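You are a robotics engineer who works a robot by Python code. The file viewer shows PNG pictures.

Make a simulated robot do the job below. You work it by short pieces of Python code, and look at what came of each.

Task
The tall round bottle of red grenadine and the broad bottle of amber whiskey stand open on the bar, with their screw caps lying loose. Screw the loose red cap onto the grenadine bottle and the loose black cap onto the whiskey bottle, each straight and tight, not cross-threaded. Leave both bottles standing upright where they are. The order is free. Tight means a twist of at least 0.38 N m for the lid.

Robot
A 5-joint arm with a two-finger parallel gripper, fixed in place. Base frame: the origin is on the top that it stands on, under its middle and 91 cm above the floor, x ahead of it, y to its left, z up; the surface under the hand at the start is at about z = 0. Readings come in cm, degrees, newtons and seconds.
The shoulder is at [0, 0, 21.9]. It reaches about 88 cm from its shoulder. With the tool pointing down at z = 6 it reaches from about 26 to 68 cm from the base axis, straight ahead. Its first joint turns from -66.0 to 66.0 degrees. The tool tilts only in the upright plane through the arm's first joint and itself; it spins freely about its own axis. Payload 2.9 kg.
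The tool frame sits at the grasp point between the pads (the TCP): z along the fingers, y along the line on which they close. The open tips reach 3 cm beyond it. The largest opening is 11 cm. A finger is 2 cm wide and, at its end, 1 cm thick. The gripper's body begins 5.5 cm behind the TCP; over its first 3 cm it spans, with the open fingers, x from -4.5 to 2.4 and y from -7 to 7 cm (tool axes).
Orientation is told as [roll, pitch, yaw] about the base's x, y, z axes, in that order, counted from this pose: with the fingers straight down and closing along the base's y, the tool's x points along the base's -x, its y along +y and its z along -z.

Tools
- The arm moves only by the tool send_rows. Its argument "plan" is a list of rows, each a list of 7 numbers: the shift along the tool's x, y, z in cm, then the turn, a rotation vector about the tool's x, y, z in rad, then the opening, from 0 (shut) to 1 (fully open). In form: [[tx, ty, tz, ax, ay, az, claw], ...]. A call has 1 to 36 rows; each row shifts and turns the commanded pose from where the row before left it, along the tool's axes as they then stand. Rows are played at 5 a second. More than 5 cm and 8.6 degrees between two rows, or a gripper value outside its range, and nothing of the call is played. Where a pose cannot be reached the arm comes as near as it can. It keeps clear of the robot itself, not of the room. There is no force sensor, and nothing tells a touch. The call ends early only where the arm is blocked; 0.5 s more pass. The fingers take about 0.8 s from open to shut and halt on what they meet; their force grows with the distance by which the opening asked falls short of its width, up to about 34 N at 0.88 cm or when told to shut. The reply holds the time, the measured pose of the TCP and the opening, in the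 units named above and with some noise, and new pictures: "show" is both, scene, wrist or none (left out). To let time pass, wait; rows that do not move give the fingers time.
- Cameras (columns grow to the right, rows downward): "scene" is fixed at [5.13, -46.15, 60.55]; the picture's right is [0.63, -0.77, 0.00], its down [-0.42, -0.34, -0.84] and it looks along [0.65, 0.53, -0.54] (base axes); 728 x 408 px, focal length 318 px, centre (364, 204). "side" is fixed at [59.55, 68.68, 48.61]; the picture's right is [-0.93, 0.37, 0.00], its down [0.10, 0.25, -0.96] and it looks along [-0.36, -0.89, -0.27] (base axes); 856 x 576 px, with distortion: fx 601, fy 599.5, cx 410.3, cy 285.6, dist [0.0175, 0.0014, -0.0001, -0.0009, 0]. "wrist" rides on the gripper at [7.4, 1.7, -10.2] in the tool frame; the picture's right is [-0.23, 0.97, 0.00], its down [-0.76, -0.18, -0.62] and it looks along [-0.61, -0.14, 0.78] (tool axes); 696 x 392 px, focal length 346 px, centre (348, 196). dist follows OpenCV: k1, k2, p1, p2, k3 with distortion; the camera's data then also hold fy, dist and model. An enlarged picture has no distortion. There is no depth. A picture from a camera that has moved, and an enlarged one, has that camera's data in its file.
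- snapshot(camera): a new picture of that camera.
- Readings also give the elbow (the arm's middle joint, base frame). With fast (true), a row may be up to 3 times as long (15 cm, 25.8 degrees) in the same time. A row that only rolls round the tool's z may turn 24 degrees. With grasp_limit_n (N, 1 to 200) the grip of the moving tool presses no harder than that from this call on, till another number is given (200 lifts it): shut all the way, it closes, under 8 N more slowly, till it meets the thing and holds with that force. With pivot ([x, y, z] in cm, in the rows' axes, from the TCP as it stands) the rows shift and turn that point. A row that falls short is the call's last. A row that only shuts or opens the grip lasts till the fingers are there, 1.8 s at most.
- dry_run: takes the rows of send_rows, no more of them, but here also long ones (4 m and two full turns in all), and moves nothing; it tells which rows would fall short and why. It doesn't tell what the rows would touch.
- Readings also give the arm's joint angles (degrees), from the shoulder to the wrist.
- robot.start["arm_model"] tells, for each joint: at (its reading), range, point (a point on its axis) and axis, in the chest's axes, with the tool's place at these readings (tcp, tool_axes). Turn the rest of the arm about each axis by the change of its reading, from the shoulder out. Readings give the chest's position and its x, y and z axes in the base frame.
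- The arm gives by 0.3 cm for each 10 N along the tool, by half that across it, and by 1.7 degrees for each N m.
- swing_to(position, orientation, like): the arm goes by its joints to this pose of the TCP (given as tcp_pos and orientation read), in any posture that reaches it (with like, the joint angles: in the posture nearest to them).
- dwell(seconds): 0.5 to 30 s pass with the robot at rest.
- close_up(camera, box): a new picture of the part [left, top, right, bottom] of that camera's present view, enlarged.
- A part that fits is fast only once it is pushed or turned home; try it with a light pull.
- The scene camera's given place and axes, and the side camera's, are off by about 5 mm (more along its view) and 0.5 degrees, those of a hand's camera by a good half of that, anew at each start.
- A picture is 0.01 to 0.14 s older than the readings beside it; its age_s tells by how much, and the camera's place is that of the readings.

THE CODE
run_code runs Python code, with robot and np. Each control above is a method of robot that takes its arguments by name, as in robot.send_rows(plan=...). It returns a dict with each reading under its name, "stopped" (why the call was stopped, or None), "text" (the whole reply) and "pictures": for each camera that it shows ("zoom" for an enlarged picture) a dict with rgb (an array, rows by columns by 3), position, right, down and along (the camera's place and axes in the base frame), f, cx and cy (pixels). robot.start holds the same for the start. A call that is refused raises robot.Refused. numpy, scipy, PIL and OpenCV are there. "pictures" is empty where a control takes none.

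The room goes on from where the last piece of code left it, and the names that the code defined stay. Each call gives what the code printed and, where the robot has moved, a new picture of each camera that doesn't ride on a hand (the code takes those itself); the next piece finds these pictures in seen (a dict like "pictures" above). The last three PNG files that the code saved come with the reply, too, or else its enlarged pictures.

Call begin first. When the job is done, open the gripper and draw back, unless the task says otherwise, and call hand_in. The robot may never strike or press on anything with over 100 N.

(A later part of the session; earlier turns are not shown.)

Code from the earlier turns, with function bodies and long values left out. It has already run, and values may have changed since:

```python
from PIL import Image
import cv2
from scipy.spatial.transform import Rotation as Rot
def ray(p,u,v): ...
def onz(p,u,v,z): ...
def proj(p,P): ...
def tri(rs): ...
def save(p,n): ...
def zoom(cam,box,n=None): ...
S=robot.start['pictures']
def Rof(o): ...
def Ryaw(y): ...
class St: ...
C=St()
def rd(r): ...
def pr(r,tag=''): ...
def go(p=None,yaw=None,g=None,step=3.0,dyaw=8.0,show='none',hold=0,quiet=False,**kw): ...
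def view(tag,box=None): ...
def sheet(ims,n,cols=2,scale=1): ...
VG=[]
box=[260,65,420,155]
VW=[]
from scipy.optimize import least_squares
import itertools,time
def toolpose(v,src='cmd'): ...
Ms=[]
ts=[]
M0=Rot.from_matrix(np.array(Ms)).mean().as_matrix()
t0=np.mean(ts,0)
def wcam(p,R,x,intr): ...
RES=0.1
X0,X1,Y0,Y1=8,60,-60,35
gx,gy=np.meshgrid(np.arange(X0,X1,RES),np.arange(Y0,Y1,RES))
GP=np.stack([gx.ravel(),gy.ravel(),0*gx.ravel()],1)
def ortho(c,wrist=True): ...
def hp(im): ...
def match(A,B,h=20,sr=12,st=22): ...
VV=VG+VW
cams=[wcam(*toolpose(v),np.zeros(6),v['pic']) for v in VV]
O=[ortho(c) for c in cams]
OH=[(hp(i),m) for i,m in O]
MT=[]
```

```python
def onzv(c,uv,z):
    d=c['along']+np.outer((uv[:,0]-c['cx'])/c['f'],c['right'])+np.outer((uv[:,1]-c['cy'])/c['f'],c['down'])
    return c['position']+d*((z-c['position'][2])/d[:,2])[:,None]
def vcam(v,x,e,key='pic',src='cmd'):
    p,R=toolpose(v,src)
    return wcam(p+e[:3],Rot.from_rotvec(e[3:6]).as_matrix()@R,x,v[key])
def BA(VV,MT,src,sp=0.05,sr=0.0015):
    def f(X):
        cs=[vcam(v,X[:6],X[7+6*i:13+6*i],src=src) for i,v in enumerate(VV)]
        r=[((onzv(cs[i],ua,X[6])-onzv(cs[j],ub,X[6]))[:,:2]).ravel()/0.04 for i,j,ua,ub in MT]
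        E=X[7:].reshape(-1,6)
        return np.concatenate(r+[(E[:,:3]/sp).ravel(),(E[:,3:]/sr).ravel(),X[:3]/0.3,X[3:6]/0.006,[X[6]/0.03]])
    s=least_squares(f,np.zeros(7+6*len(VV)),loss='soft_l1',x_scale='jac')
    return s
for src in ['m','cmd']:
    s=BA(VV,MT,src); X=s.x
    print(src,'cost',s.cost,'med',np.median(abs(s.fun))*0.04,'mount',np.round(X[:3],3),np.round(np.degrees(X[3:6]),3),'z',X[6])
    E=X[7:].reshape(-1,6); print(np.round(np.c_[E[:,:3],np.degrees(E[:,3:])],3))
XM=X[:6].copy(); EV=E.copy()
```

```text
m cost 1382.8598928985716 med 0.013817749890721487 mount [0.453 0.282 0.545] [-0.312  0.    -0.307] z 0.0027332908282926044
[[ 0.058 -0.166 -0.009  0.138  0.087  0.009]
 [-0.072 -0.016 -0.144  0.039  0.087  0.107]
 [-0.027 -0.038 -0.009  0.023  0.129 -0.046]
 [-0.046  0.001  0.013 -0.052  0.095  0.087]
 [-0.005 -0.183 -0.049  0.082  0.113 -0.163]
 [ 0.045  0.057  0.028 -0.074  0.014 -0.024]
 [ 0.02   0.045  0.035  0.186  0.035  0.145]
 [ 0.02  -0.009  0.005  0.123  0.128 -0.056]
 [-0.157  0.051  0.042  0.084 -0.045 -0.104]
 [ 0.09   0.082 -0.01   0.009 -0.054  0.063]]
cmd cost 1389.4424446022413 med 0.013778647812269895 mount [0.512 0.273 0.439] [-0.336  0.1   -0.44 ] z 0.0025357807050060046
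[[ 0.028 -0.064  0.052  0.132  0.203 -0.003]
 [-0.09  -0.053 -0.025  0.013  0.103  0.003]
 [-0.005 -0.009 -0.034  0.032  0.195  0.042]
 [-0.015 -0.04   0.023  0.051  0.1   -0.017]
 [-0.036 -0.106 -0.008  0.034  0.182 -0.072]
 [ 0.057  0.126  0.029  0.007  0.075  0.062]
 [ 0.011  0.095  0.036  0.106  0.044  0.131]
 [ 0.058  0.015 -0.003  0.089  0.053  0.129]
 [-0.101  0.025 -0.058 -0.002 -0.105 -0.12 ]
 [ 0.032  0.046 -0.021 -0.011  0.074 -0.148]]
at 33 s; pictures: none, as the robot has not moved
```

```python
def circ(c,r,n=180):
    a=np.linspace(0,2*np.pi,n,endpoint=False); return np.array(c)+np.c_[r*np.cos(a),r*np.sin(a),0*a]
obsG=[(235,471,326,138),(265,501,325,137),(282,518,344,157),(242,478,351,166),(265,501,351,166)]
obsW=[(302,557,353,147),(262,514,388,189),(200,455,359,155),(221,481,314,99),(282,541,321,106)]
def fitmouth(V,obs,E,x0,useE=1):
    cs=[vcam(v,XM,e*useE,'z') for v,e in zip(V,E)]
    def f(x):
        r=[]
        for c,o in zip(cs,obs):
            a=proj(c,circ(x[:3]-[0,0,0.3],x[3],720)); b=proj(c,circ(x[:3]-[0,0,0.05],x[3]-0.1,720)); d=proj(c,circ(x[:3]-[0,0,0.05],x[4],720))
            r+=[a[:,0].min()-o[0],a[:,0].max()-o[1],b[:,1].max()-o[2],d[:,1].min()-o[3]]
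        return np.array(r)
    s=least_squares(f,x0); return s.x,np.round(s.fun,1),cs
for u in (0,1):
    xg,rg,cg=fitmouth(VG,obsG,EV[:5],[41.9,3.95,30,1.4,1.1],u); print(xg,rg)
    xw,rw,cw=fitmouth(VW,obsW,EV[5:],[33.7,-20.6,24.5,1.5,1.2],u); print(xw,rw)
def draw(c,Ps,col=(0,255,0),im=None):
    im=c['rgb'].copy() if im is None else im
    for P in Ps:
        cv2.polylines(im,[np.round(proj(c,P)*8).astype(np.int32)],True,col,1,cv2.LINE_AA,3)
    return im
sheet([draw(c,[circ(xg[:3],xg[3]-.1),circ(xg[:3],xg[4])]) for c in cg[:2]]+[draw(c,[circ(xw[:3],xw[3]-.1),circ(xw[:3],xw[4])]) for c in cw[:2]],'a.png')
# caps
cs=[vcam(v,XM,e) for v,e in zip(VV,EV)]
print('red',tri([ray(cs[0],430,76),ray(cs[1],302,106),ray(cs[9],125,184)]))
print('black',tri([ray(cs[0],243,62),ray(cs[7],490,31),ray(cs[8],357,145),ray(cs[9],215,57)]))
```

```text
[41.71023824  3.77643093 29.78948467  1.39273336  1.09977191] [-1.3  0.2  1.6  1.  -4.4 -2.2 -3.6 -5.4 -8.2 -8.5 -1.1  0.2 -4.  -5.3
  0.2  1.   0.9 -0.6  2.2  3.3]
[ 33.53428942 -21.1549739   24.40741575   1.5096906    1.2436335 ] [-9.3 -8.7  0.6  0.6 -6.9 -7.8 -0.   0.  -3.3 -3.9  3.6  3.5 -8.2 -7.1
 -3.5 -3.5 -3.2 -2.2 -2.1 -0.4]
[41.67663249  3.72163767 29.80477405  1.39199388  1.09749291] [ -2.4  -1.1  -2.4  -3.4 -10.   -7.7  -0.3  -1.8  -4.6  -4.4  -0.7   0.6
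  -4.3  -5.9   1.3   2.6  -3.   -4.1   0.9   2.1]
[ 33.5302511  -21.09376282  24.35178803   1.51401754   1.24904634] [ -2.9  -2.8  -0.1   0.2  -5.3  -6.8  -0.5  -0.3  -4.7  -4.5  -2.9  -4.7
 -10.   -9.    3.5   4.2  -2.   -0.8  -1.3   0.3]
red (array([51.94862961, 12.55468587,  1.53485388]), [0.11, 0.14, 0.04])
black (array([ 44.9832627 , -10.37475791,   1.04104248]), [0.05, 0.03, 0.08, 0.08])
at 33 s; pictures: a.png
```

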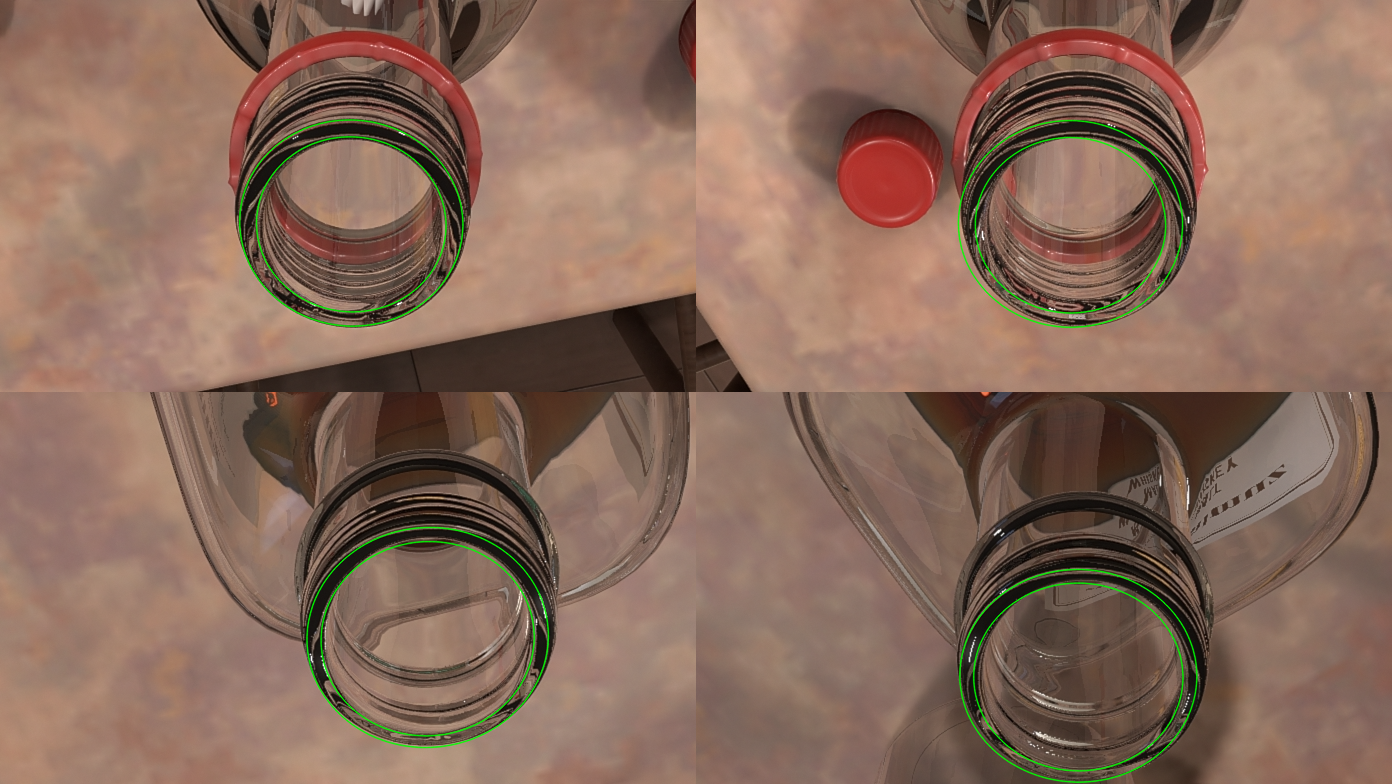

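```python
MG=np.array([41.71,3.78,29.8]); MW=np.array([33.53,-21.15,24.4])
Z6=np.zeros(6)
go([37,-18,36],yaw=60,quiet=True)
go([45,-10.4,36],yaw=-110,g=0.55,dyaw=8)
go([45,-10.4,20])
go([45,-10.4,9])
v1=view('B',[240,50,460,174]); save(v1['z'],'a.png'); save(v1['pic'],'b.png')
```

```text
t 40.2 p [44.93, -10.51, 35.91] o [-0.1, -0.1, -110.4] gap 6.03 j7 97.1 stopped None | cmd [ 45.  -10.4  36. ] -110
 t 42.1 p [45.12, -10.32, 20.1] o [-0.1, -0.1, -110.3] gap 6.03 j7 97.3 stopped None | cmd [ 45.  -10.4  20. ] -110
 t 43.5 p [45.03, -10.4, 9.12] o [-0.1, -0.1, -110.3] gap 6.03 j7 97.1 stopped None | cmd [ 45.  -10.4   9. ] -110
at 44 s; pictures: scene, side, a.png, b.png
```

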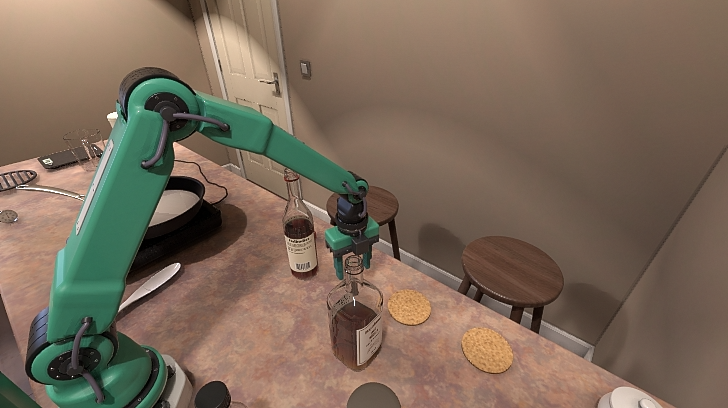

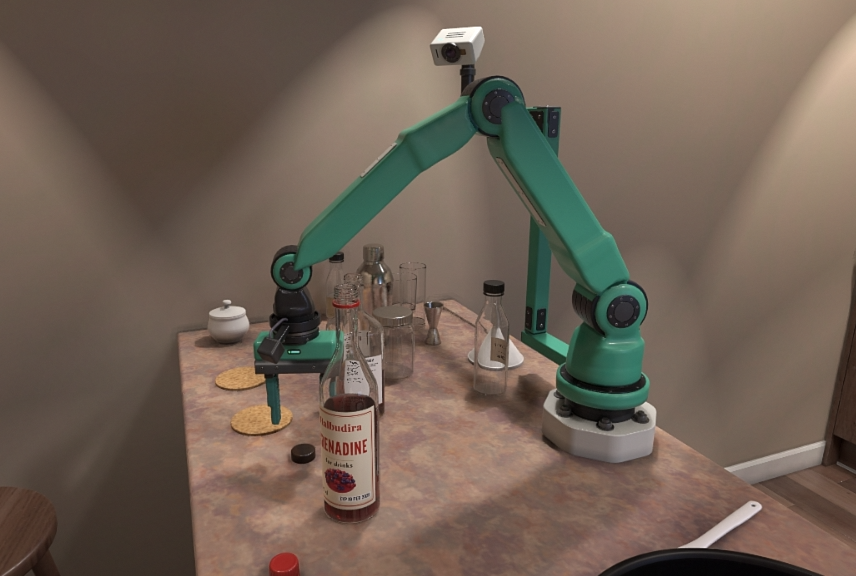

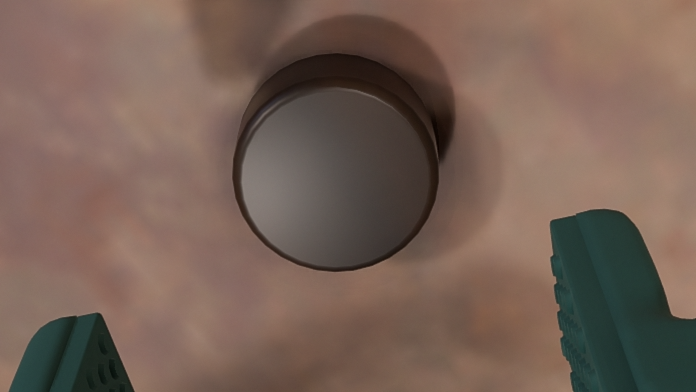

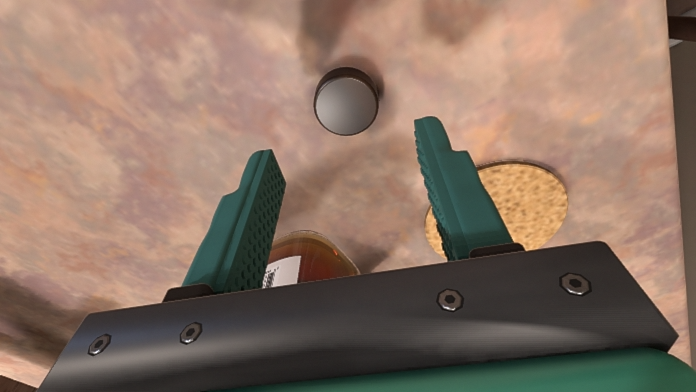

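```python
def ext(c,x,y,r,z0,z1,bev=0.08):
    P=np.vstack([circ([x,y,z0],r,360),circ([x,y,z1-bev],r,360),circ([x,y,z1],r-bev,360)])
    a=proj(c,P); return np.array([a[:,0].min(),a[:,0].max(),a[:,1].min(),a[:,1].max()])
c=vcam(v1,XM,Z6,'z')
s=least_squares(lambda x:ext(c,x[0],x[1],x[2],0,x[3])-[233,439,53,271.5],[45,-10.4,1.7,1.3]);print(s.x,s.fun)
xb=s.x
def tips(v,gap,z=3):
    p,R=toolpose(v)
    return [p+np.array([[1,s*gap/2,z],[-1,s*gap/2,z],[-1,s*gap/2,0],[1,s*gap/2,0]])@R.T for s in(1,-1)]
go(yaw=-30)
v2=view('B',[240,50,460,174])
c2=vcam(v2,XM,Z6,'z')
go(yaw=-110)
v3=view('B',[220,80,480,226]); c3=vcam(v3,XM,Z6,'z')
cc=[circ([xb[0],xb[1],0],xb[2]),circ([xb[0],xb[1],xb[3]],xb[2])]
sheet([draw(c,cc+tips(v1,6.03)),draw(c2,cc),draw(c3,cc+tips(v3,6.03)),c2['rgb']],'a.png')
```

```text
[ 45.04171725 -10.41339498   1.76517791   1.25819876] [-5.68434189e-14 -2.27373675e-13  2.84217094e-13  0.00000000e+00]
 t 46.6 p [45.01, -10.45, 8.69] o [0.0, 0.1, -30.2] gap 6.03 j7 17.2 stopped None | cmd [ 45.  -10.4   9. ] -30
 t 49.6 p [44.89, -10.37, 8.93] o [-0.2, 0.1, -110.1] gap 6.03 j7 97.3 stopped None | cmd [ 45.  -10.4   9. ] -110
at 50 s; pictures: scene, side, a.png
```

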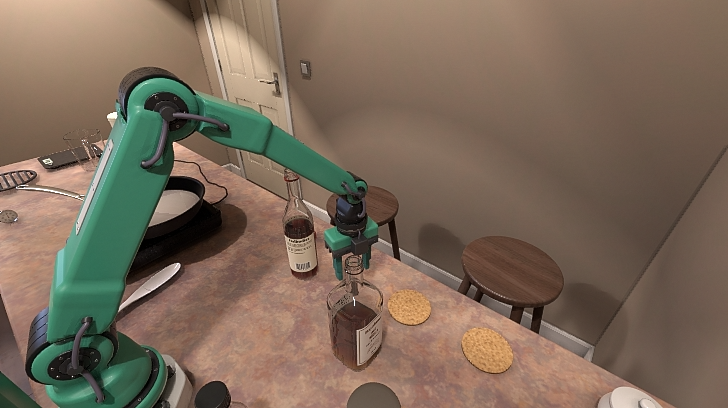

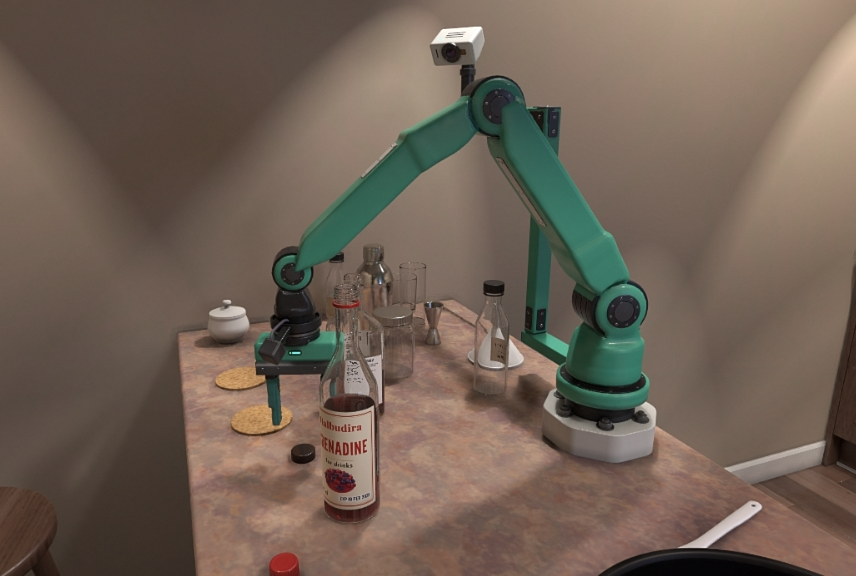

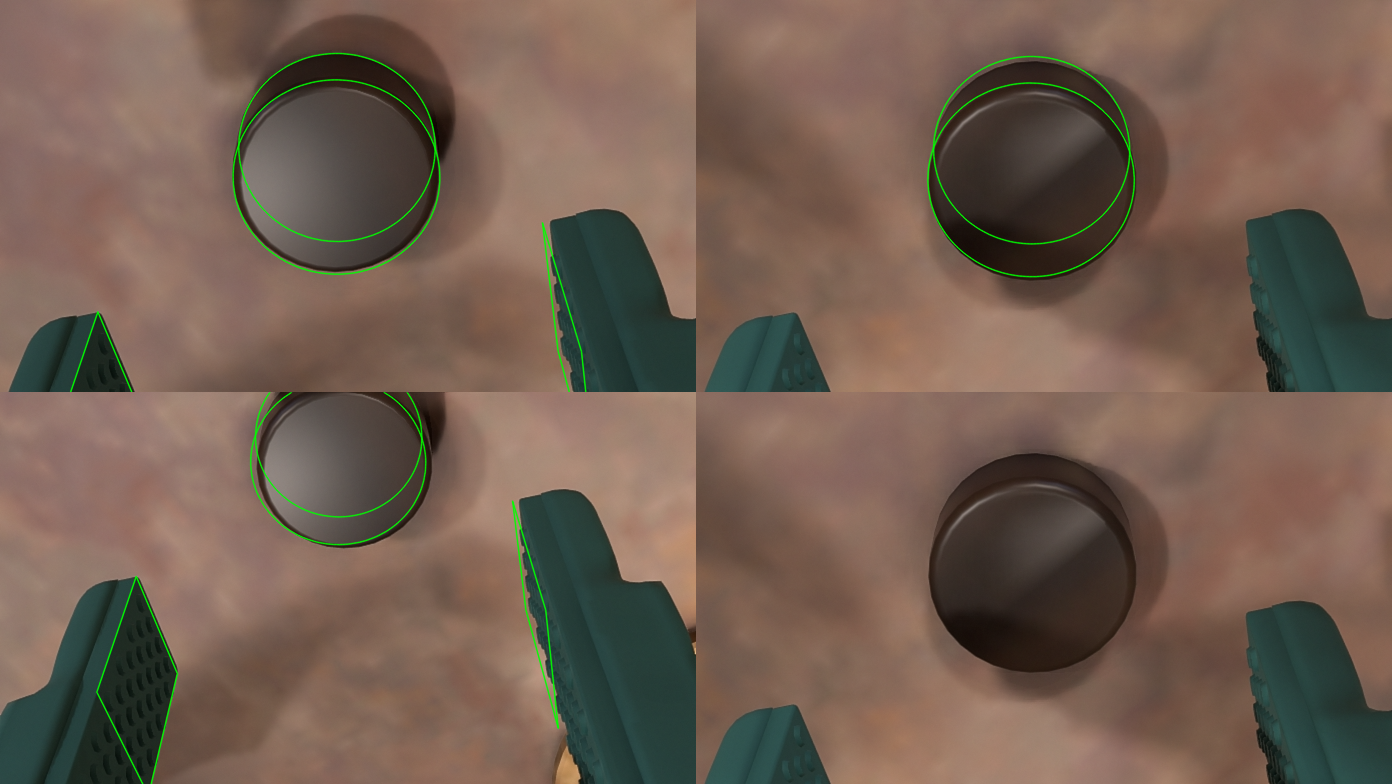

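```python
def meas(n=4):
    rs=[rd(robot.dwell(seconds=0.5)) for _ in range(n)]
    o=np.array([r['o'] for r in rs]); o[:,2]=(o[:,2]-C.yaw+180)%360-180+C.yaw
    return np.mean([r['p'] for r in rs],0),o.mean(0),np.mean([r['gap'] for r in rs])
go([45.02,-10.39,5],g=0.45,step=1.5)
go([45.02,-10.39,3.25],step=0.5)
print(meas())
v=view('B',[240,100,460,224]); c=vcam(v,XM,Z6,'z')
pa,Ra=toolpose(v)
sheet([draw(c,[circ([pa[0],pa[1],0],1.765),circ([pa[0],pa[1],1.2],1.765)]),c['rgb']],'a.png')
z=zoom('side',[250,400,360,474],'b.png')
```

```text
t 51.3 p [44.88, -10.35, 4.83] o [-0.1, 0.1, -110.1] gap 4.93 j7 97.1 stopped None | cmd [ 45.02 -10.39   5.  ] -110
 t 52.4 p [44.94, -10.47, 3.34] o [-0.1, 0.1, -110.1] gap 4.93 j7 97.1 stopped None | cmd [ 45.02 -10.39   3.25] -110
(array([ 44.94  , -10.47  ,   3.3275]), array([-1.000e-01,  1.000e-01, -1.101e+02]), np.float64(4.93))
at 55 s; pictures: scene, side, a.png, b.png
```

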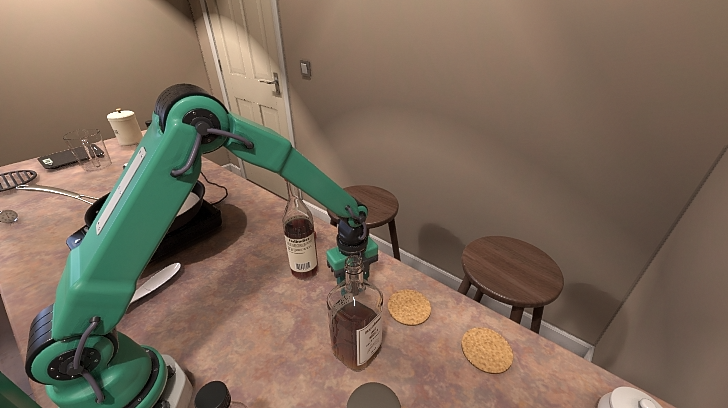

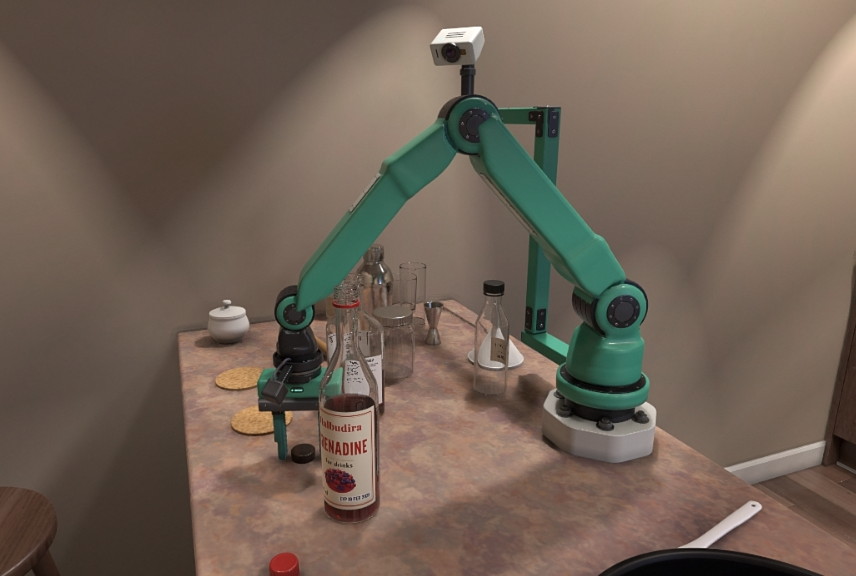

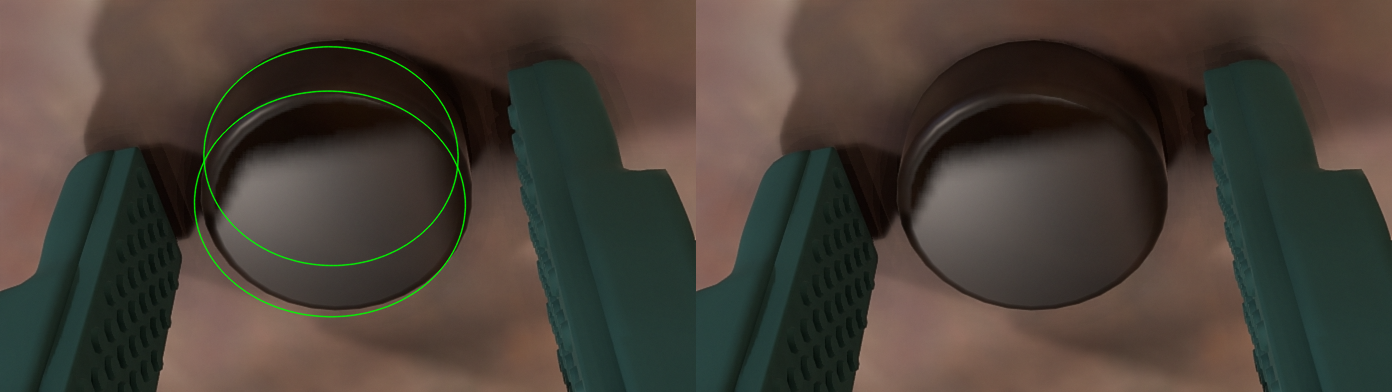

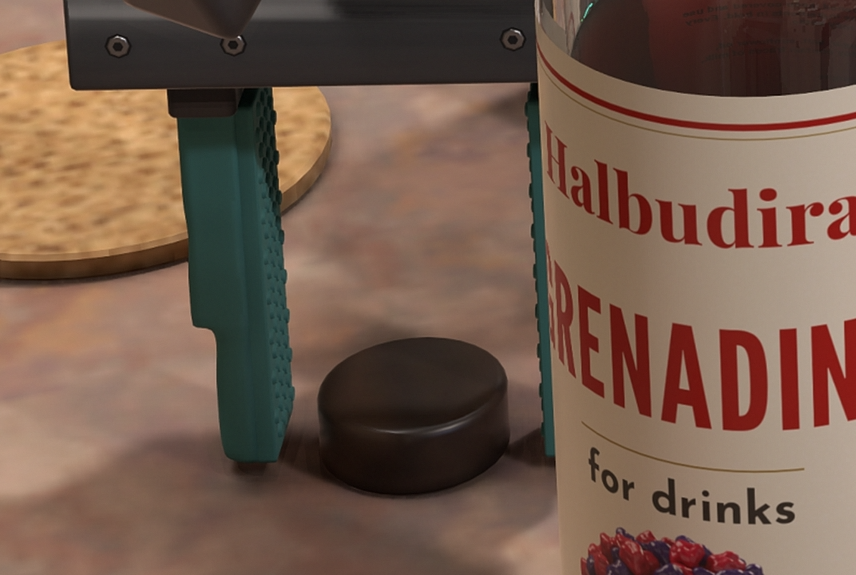

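```python
MG=np.array([41.68,3.74,29.8]); MW=np.array([33.52,-21.08,24.37])
def settle(tgt,n=3,tol=0.05,axes=(1,1,1)):
    tgt=np.array(tgt,float)
    for i in range(n):
        p,o,g=meas(1); e=(tgt-p)*axes
        if np.abs(e).max()<tol: break
        go(C.p+np.clip(e*0.8,-.25,.25),quiet=True)
    p,o,g=meas(1); print('settled',p,o,g,'cmd',np.round(C.p,2)); return p
settle([45.03,-10.39,3.2])
r=go(g=0,hold=5,grasp_limit_n=15)
r=go(g=0,hold=3,grasp_limit_n=200)
print(meas(1))
v=view('B',[240,100,460,224]); c=vcam(v,XM,Z6,'z'); vb0=v
go(C.p+[0,0,3],step=1)
v=view('B',[240,100,460,224]); c2=vcam(v,XM,Z6,'z'); vb1=v
pa,Ra=toolpose(v)
sheet([c['rgb'],draw(c2,[circ([pa[0],pa[1],pa[2]-3.2],1.765),circ([pa[0],pa[1],pa[2]-2],1.765)])],'a.png')
z=zoom('side',[250,390,360,464],'b.png')
```

```text
settled [ 45.19 -10.39   3.09] [-1.000e-01  1.000e-01 -1.101e+02] 4.93 cmd [ 45.17 -10.38   3.12]
 t 60.8 p [45.19, -10.39, 3.09] o [-0.1, 0.1, -110.1] gap 3.49 j7 97.1 stopped None | cmd [ 45.17 -10.38   3.12] -110
 t 61.7 p [45.19, -10.39, 3.09] o [-0.1, 0.1, -110.1] gap 3.45 j7 97.1 stopped None | cmd [ 45.17 -10.38   3.12] -110
(array([ 45.19, -10.39,   3.09]), array([-1.000e-01,  1.000e-01, -1.101e+02]), np.float64(3.45))
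 t 64.0 p [45.2, -10.54, 6.08] o [-0.1, 0.1, -110.1] gap 3.45 j7 97.1 stopped None | cmd [ 45.17 -10.38   6.12] -110
at 64 s; pictures: scene, side, a.png, b.png
```

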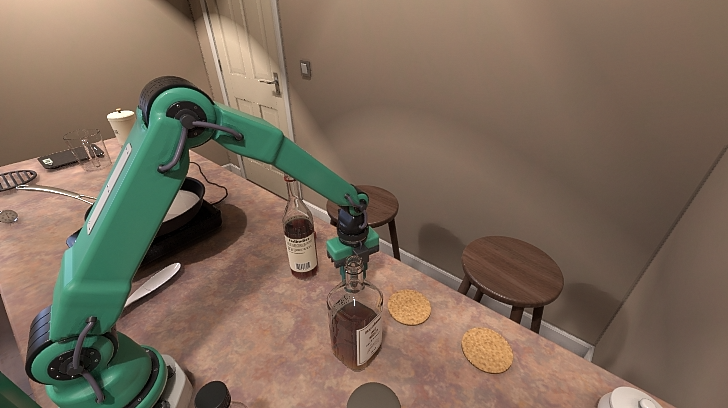

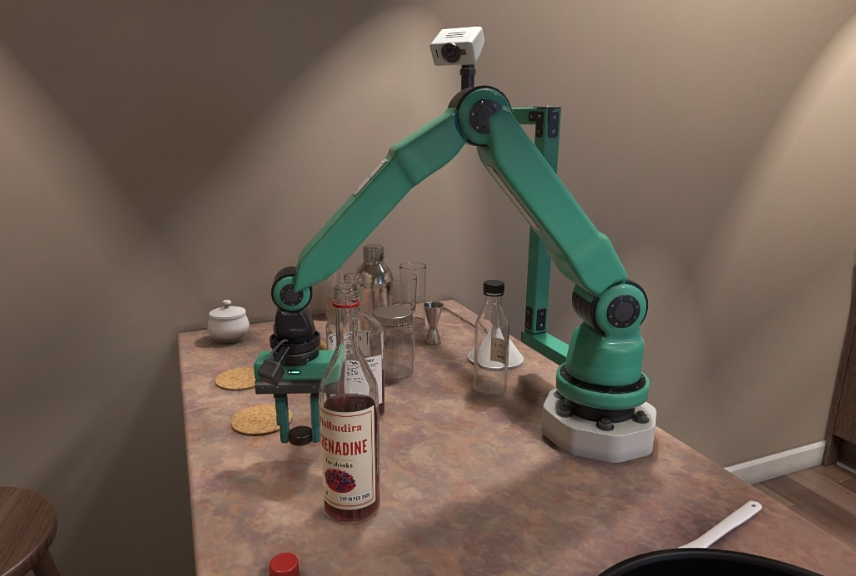

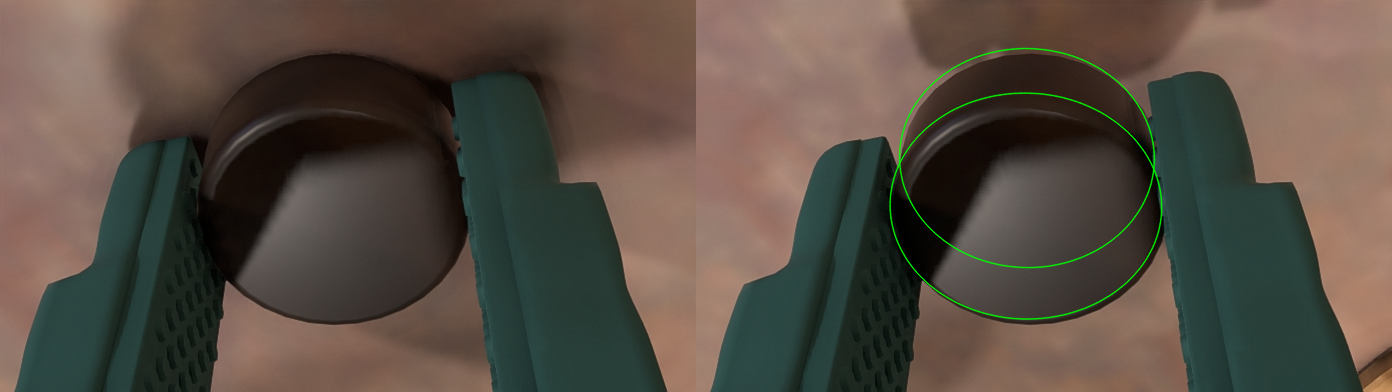

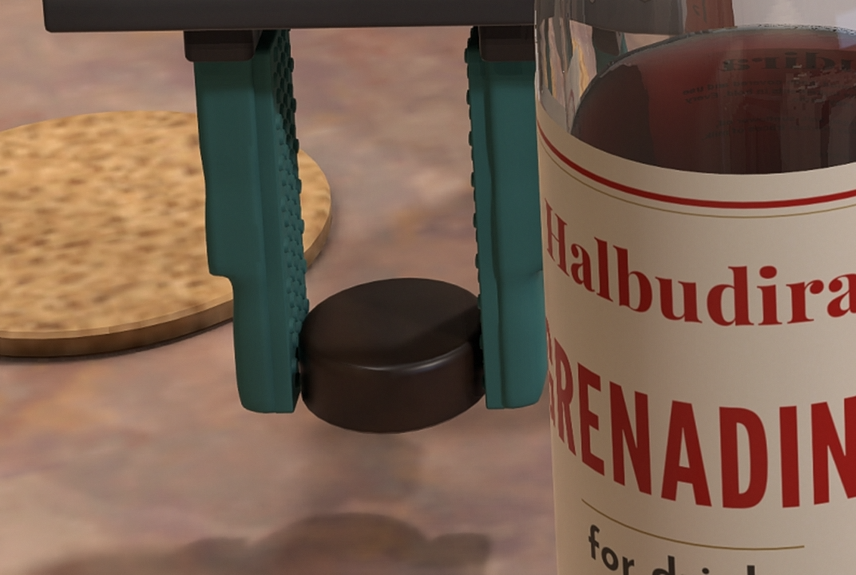

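```python
go([45.1,-10.4,20],step=3,quiet=True)
go([45.1,-10.4,34],step=3,quiet=True)
go([MW[0],MW[1],34],yaw=0,dyaw=8,quiet=True)
go([MW[0],MW[1],30],yaw=132,dyaw=8)
go([MW[0],MW[1],28.2],step=0.6)
v=view('W',[240,80,460,204]); c=vcam(v,XM,Z6,'z','m')
sheet([c['rgb'],draw(c,[circ(MW,1.45),circ(MW-[0,0,1.3],1.65)])],'a.png')
z=zoom('side',[305,240,405,307],'b.png')
z=zoom('scene',[304,230,404,286],'c.png')
```

```text
t 75.0 p [33.51, -21.07, 29.82] o [0.0, 0.1, 131.8] gap 3.45 j7 -163.8 stopped None | cmd [ 33.52 -21.08  30.  ] 132
 t 76.1 p [33.44, -21.09, 27.88] o [-0.2, 0.0, 131.6] gap 3.45 j7 -163.9 stopped None | cmd [ 33.52 -21.08  28.2 ] 132
at 77 s; pictures: scene, side, a.png, b.png, c.png
```

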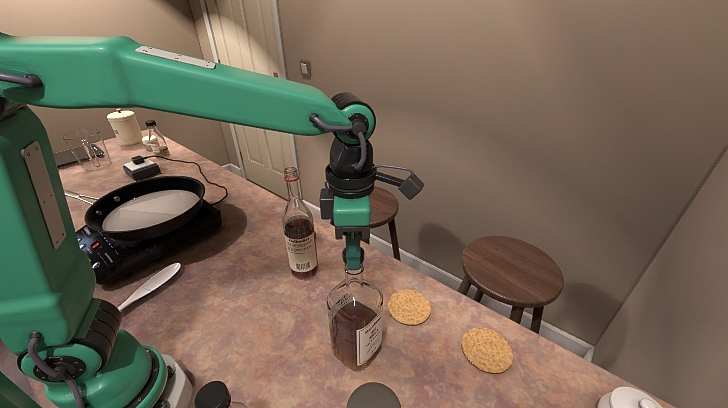

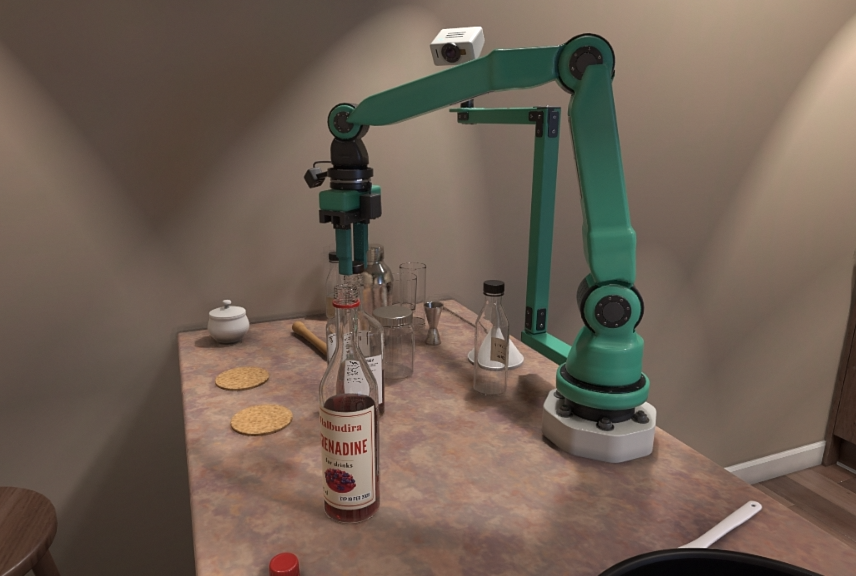

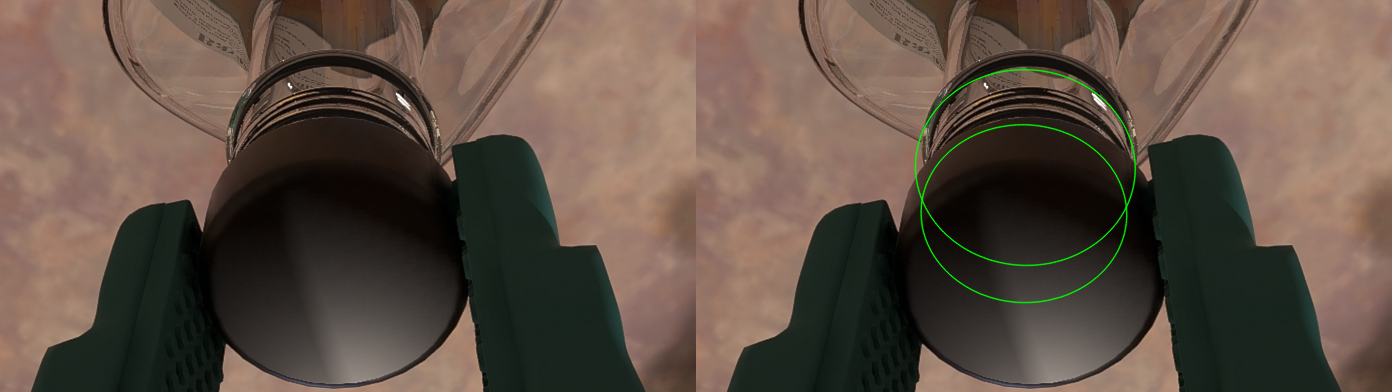

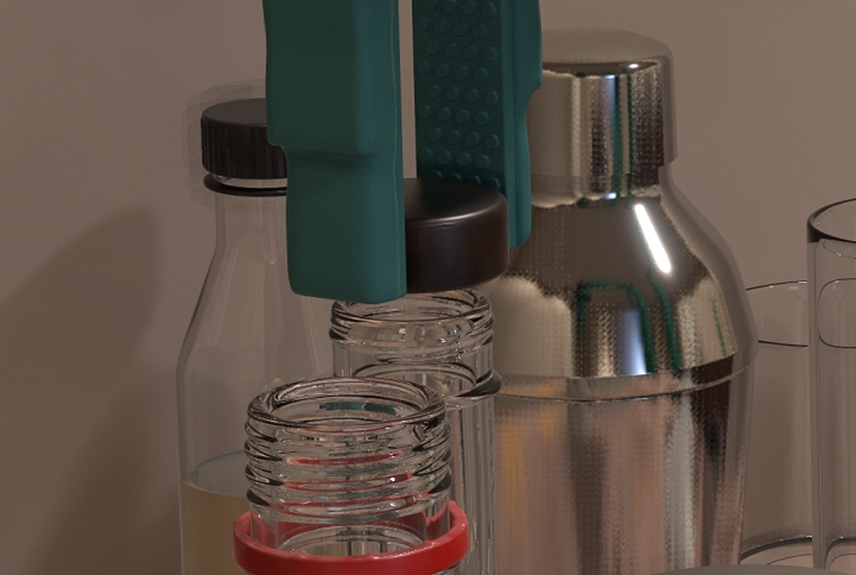

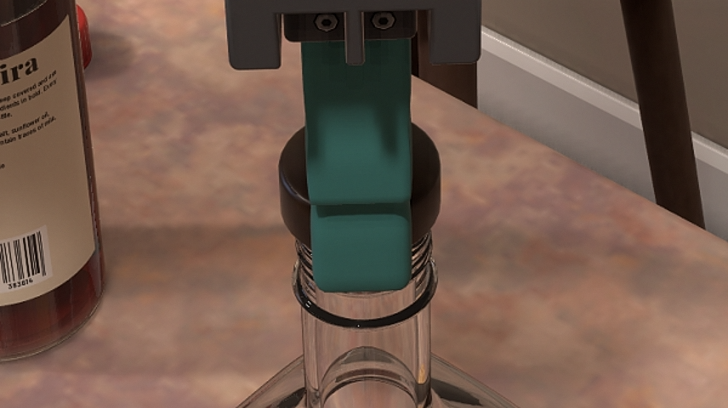

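```python
def gray(p): return cv2.cvtColor(p['rgb'],cv2.COLOR_RGB2GRAY).astype(np.float32)
def tmatch(a,T):
    s=cv2.matchTemplate(a,T,cv2.TM_CCOEFF_NORMED); _,mx,_,(x,y)=cv2.minMaxLoc(s)
    try:
        dx=0.5*(s[y,x-1]-s[y,x+1])/(s[y,x-1]-2*s[y,x]+s[y,x+1]);dy=0.5*(s[y-1,x]-s[y+1,x])/(s[y-1,x]-2*s[y,x]+s[y+1,x])
    except IndexError: dx=dy=0
    return x+dx,y+dy,mx
class Hub:
    def __init__(s,hw=11):
        s.p0=C.p.copy(); az=np.arctan2(C.p[1],C.p[0])
        s.P=C.p+[0,0,20.1]+3.0*np.array([-np.sin(az),np.cos(az),0])
        u,v=proj(S['side'],s.P)[0]; s.box=[u-70,v-42,u+70,v+52]
        z=zoom('side',s.box); s.z=z; u,v=proj(z,s.P)[0]; k=int(hw*z['f']/601)
        s.u,s.v=int(u)-k,int(v)-k; s.T=gray(z)[s.v:s.v+2*k,s.u:s.u+2*k]
    def dz(s):
        z=zoom('side',s.box); x,y,mx=tmatch(gray(z),s.T)
        u0=proj(z,s.P)[0]; J=np.stack([proj(z,s.P+[0,0,-1])[0]-u0,proj(z,s.P+z['right'])[0]-u0],1)
        a=np.linalg.solve(J,[x-s.u,y-s.v]); return s.p0[2]-a[0],a[1],mx
go([33.52,-21.15,28.2])
H=Hub(); save(H.z,'c.png')
ims=[]
for zc in [27.9,27.6,27.4,27.2,27.0,26.8]:
    r=go([33.52,-21.15,zc],quiet=True); robot.dwell(seconds=0.5)
    h=H.dz(); print(zc,r['tcp_pos'],r['orientation'],r['finger_gap'],np.round(h,3))
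    ims.append(zoom('wrist',[240,80,460,204])['rgb'])
    if h[0]-zc>0.25: break
sheet(ims,'a.png'); z=zoom('side',[305,240,405,307],'b.png')
```

```text
t 76.9 p [33.48, -21.13, 27.88] o [-0.2, 0.0, 131.6] gap 3.45 j7 -164.0 stopped None | cmd [ 33.52 -21.15  28.2 ] 132
27.9 [33.61, -21.1, 27.73] [-0.2, 0.0, 131.6] 3.45 [ 2.7919e+01 -9.0000e-03  9.8200e-01]
27.6 [33.47, -21.16, 27.49] [-0.2, 0.0, 131.6] 3.45 [ 2.7658e+01 -1.4000e-02  9.7900e-01]
27.4 [33.45, -21.14, 27.26] [-0.2, 0.0, 131.6] 3.45 [ 2.7552e+01 -2.2000e-02  9.6700e-01]
27.2 [33.45, -21.17, 27.18] [-0.2, 0.0, 131.6] 3.45 [27.299 -0.101  0.955]
27.0 [33.44, -21.12, 26.81] [-0.2, 0.0, 131.6] 3.45 [27.038 -0.094  0.947]
26.8 [33.52, -21.17, 26.6] [-0.2, 0.0, 131.6] 3.45 [26.85  -0.078  0.936]
at 84 s; pictures: scene, side, c.png, a.png, b.png
```

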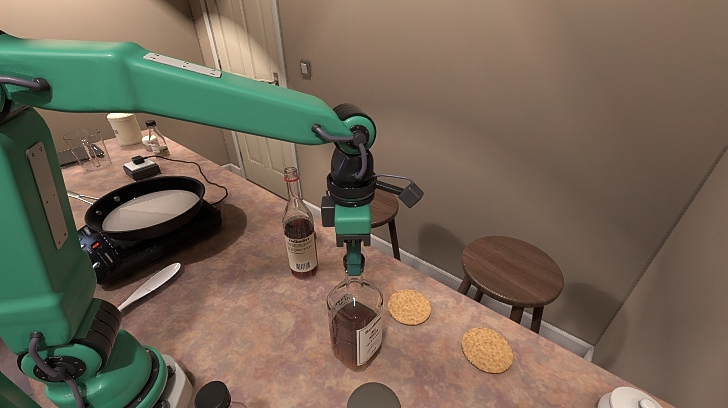

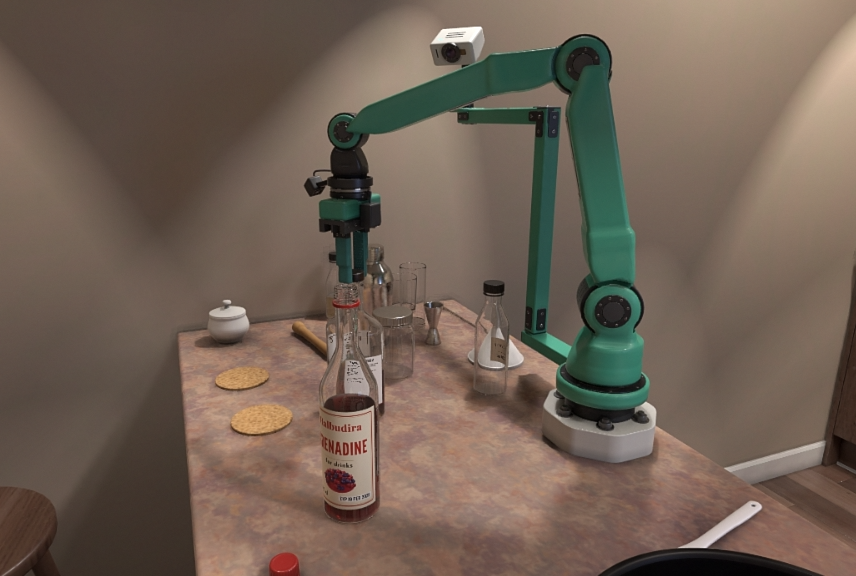

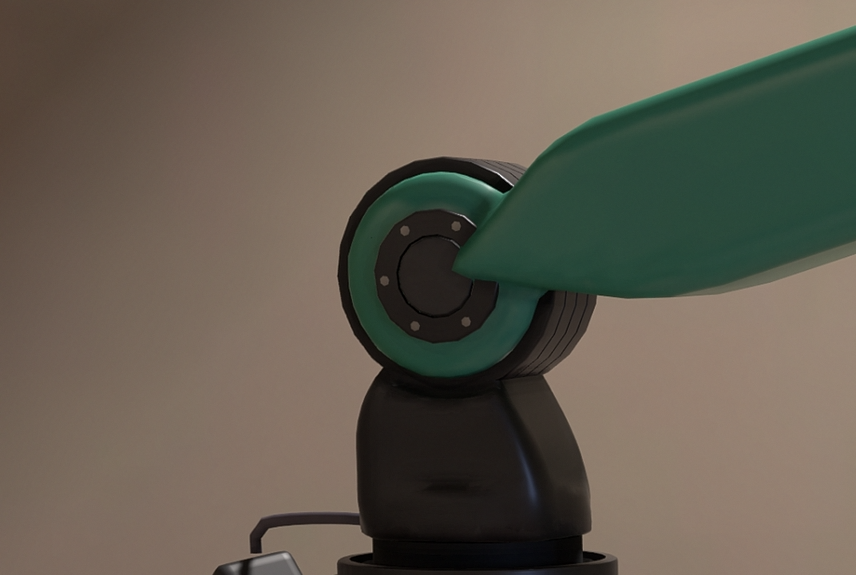

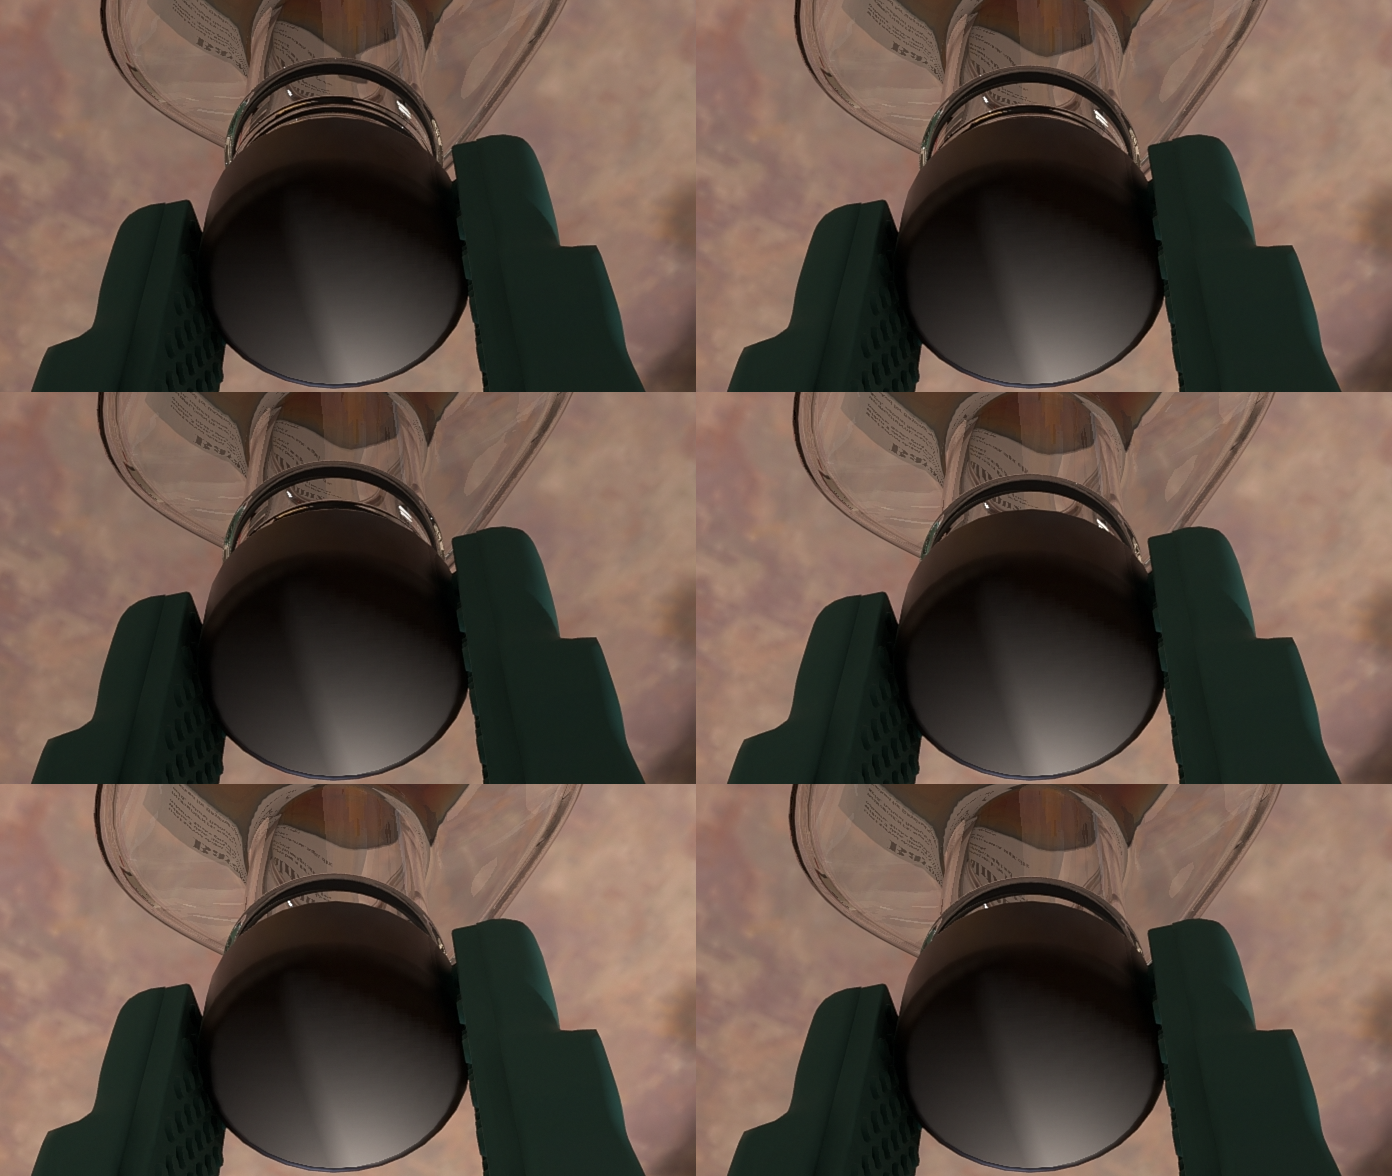

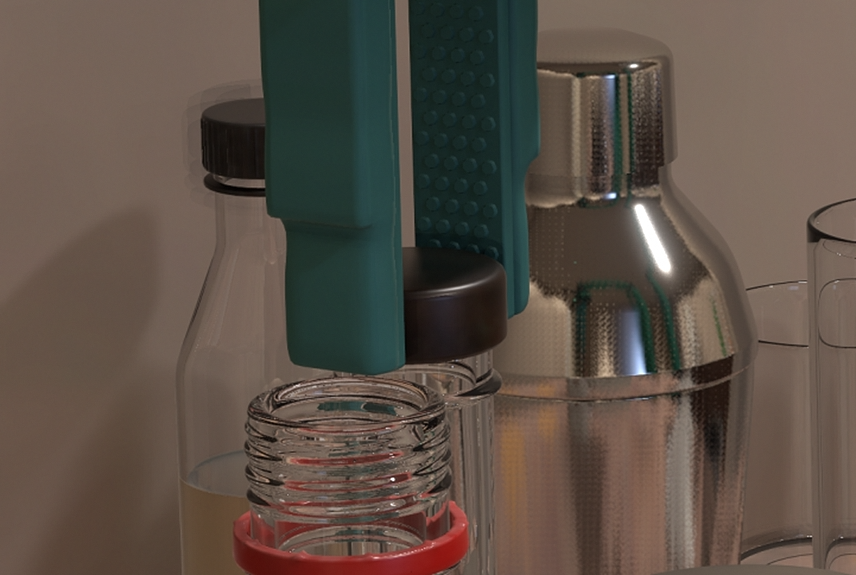

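```python
zw0=zoom('scene',[300,240,420,380])
ims=[]
for zc in [26.65,26.5,26.35,26.2,26.05]:
    r=go([33.54,-21.15,zc],quiet=True); robot.dwell(seconds=0.5)
    h=H.dz(); print(zc,r['tcp_pos'],r['orientation'],r['finger_gap'],np.round(h,3))
    ims.append(zoom('wrist',[240,80,460,204])['rgb'])
    if h[0]-zc>0.3: break
sheet(ims,'a.png'); z=zoom('side',[305,240,405,307],'b.png')
```

```text
26.65 [33.52, -21.17, 26.6] [-0.2, 0.0, 131.6] 3.45 [26.848 -0.056  0.935]
26.5 [33.5, -21.17, 26.59] [-0.2, 0.0, 131.6] 3.45 [26.844 -0.048  0.937]
at 86 s; pictures: scene, side, a.png, b.png
```

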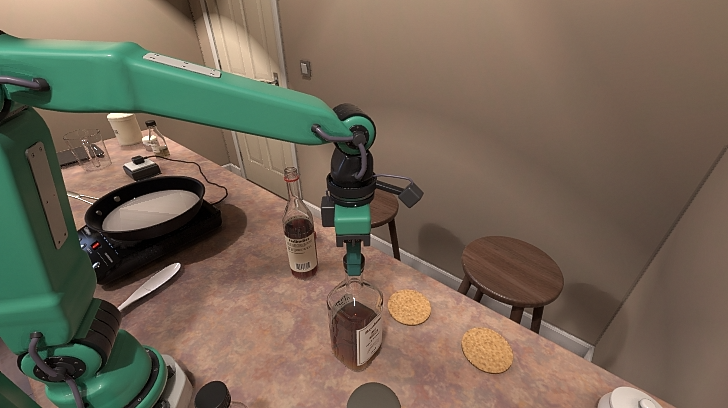

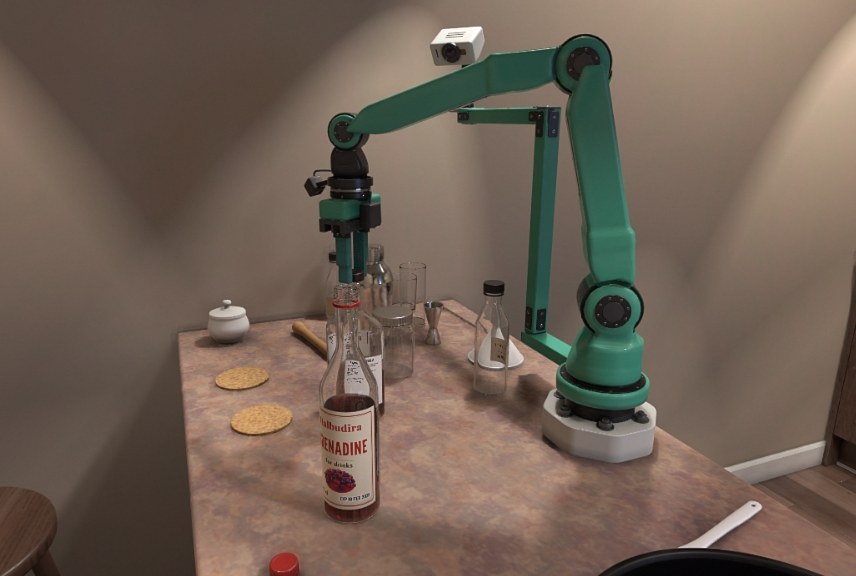

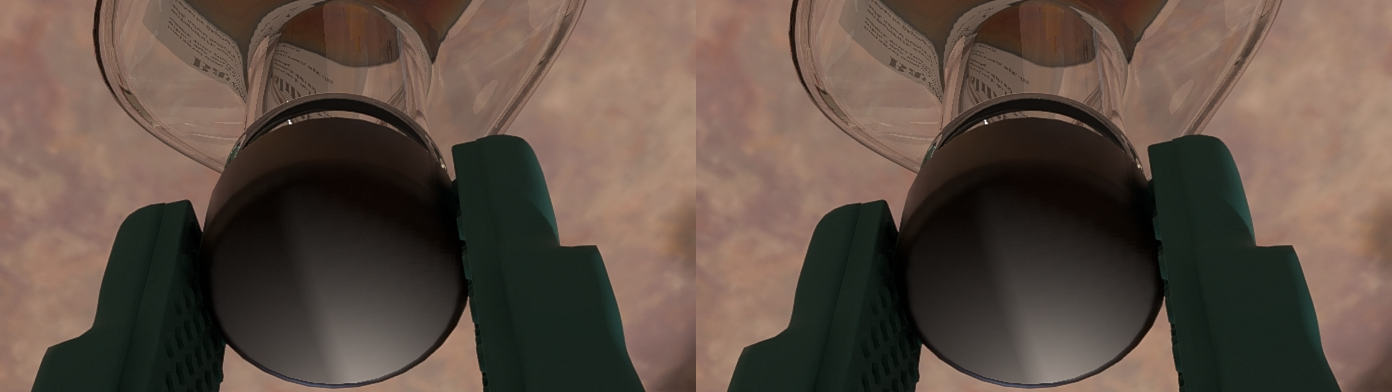

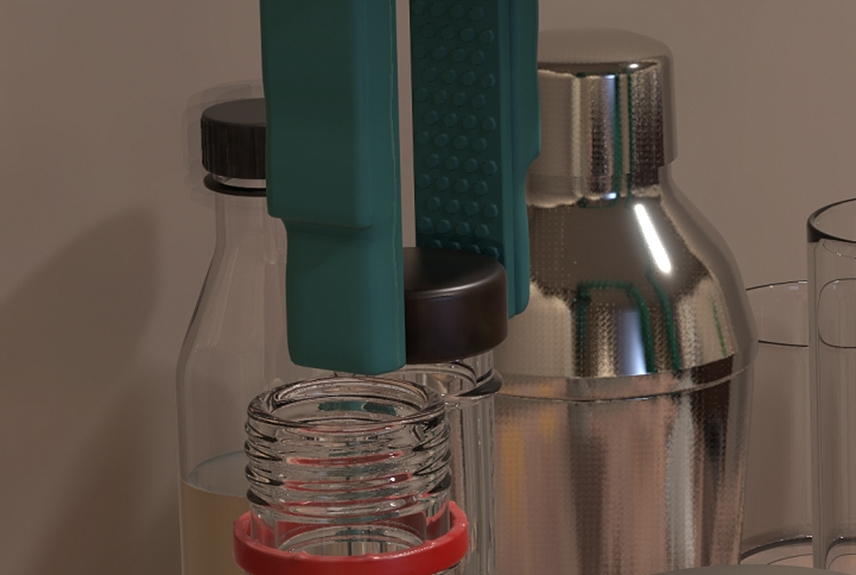

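```python
class Lab:
    def __init__(s,cam,box,tb):
        s.cam,s.box,s.tb=cam,box,tb; z=zoom(cam,box); s.z=z; s.T=gray(z)[tb[1]:tb[3],tb[0]:tb[2]]
    def d(s):
        s.last=zoom(s.cam,s.box); x,y,mx=tmatch(gray(s.last),s.T); return x-s.tb[0],y-s.tb[1],mx
zz=zoom('scene',[310,305,410,375],'c.png')
print(zz['rgb'].shape,zz['f'])
```

```text
(408, 728, 3) 1851.7
at 86 s; pictures: c.png
```

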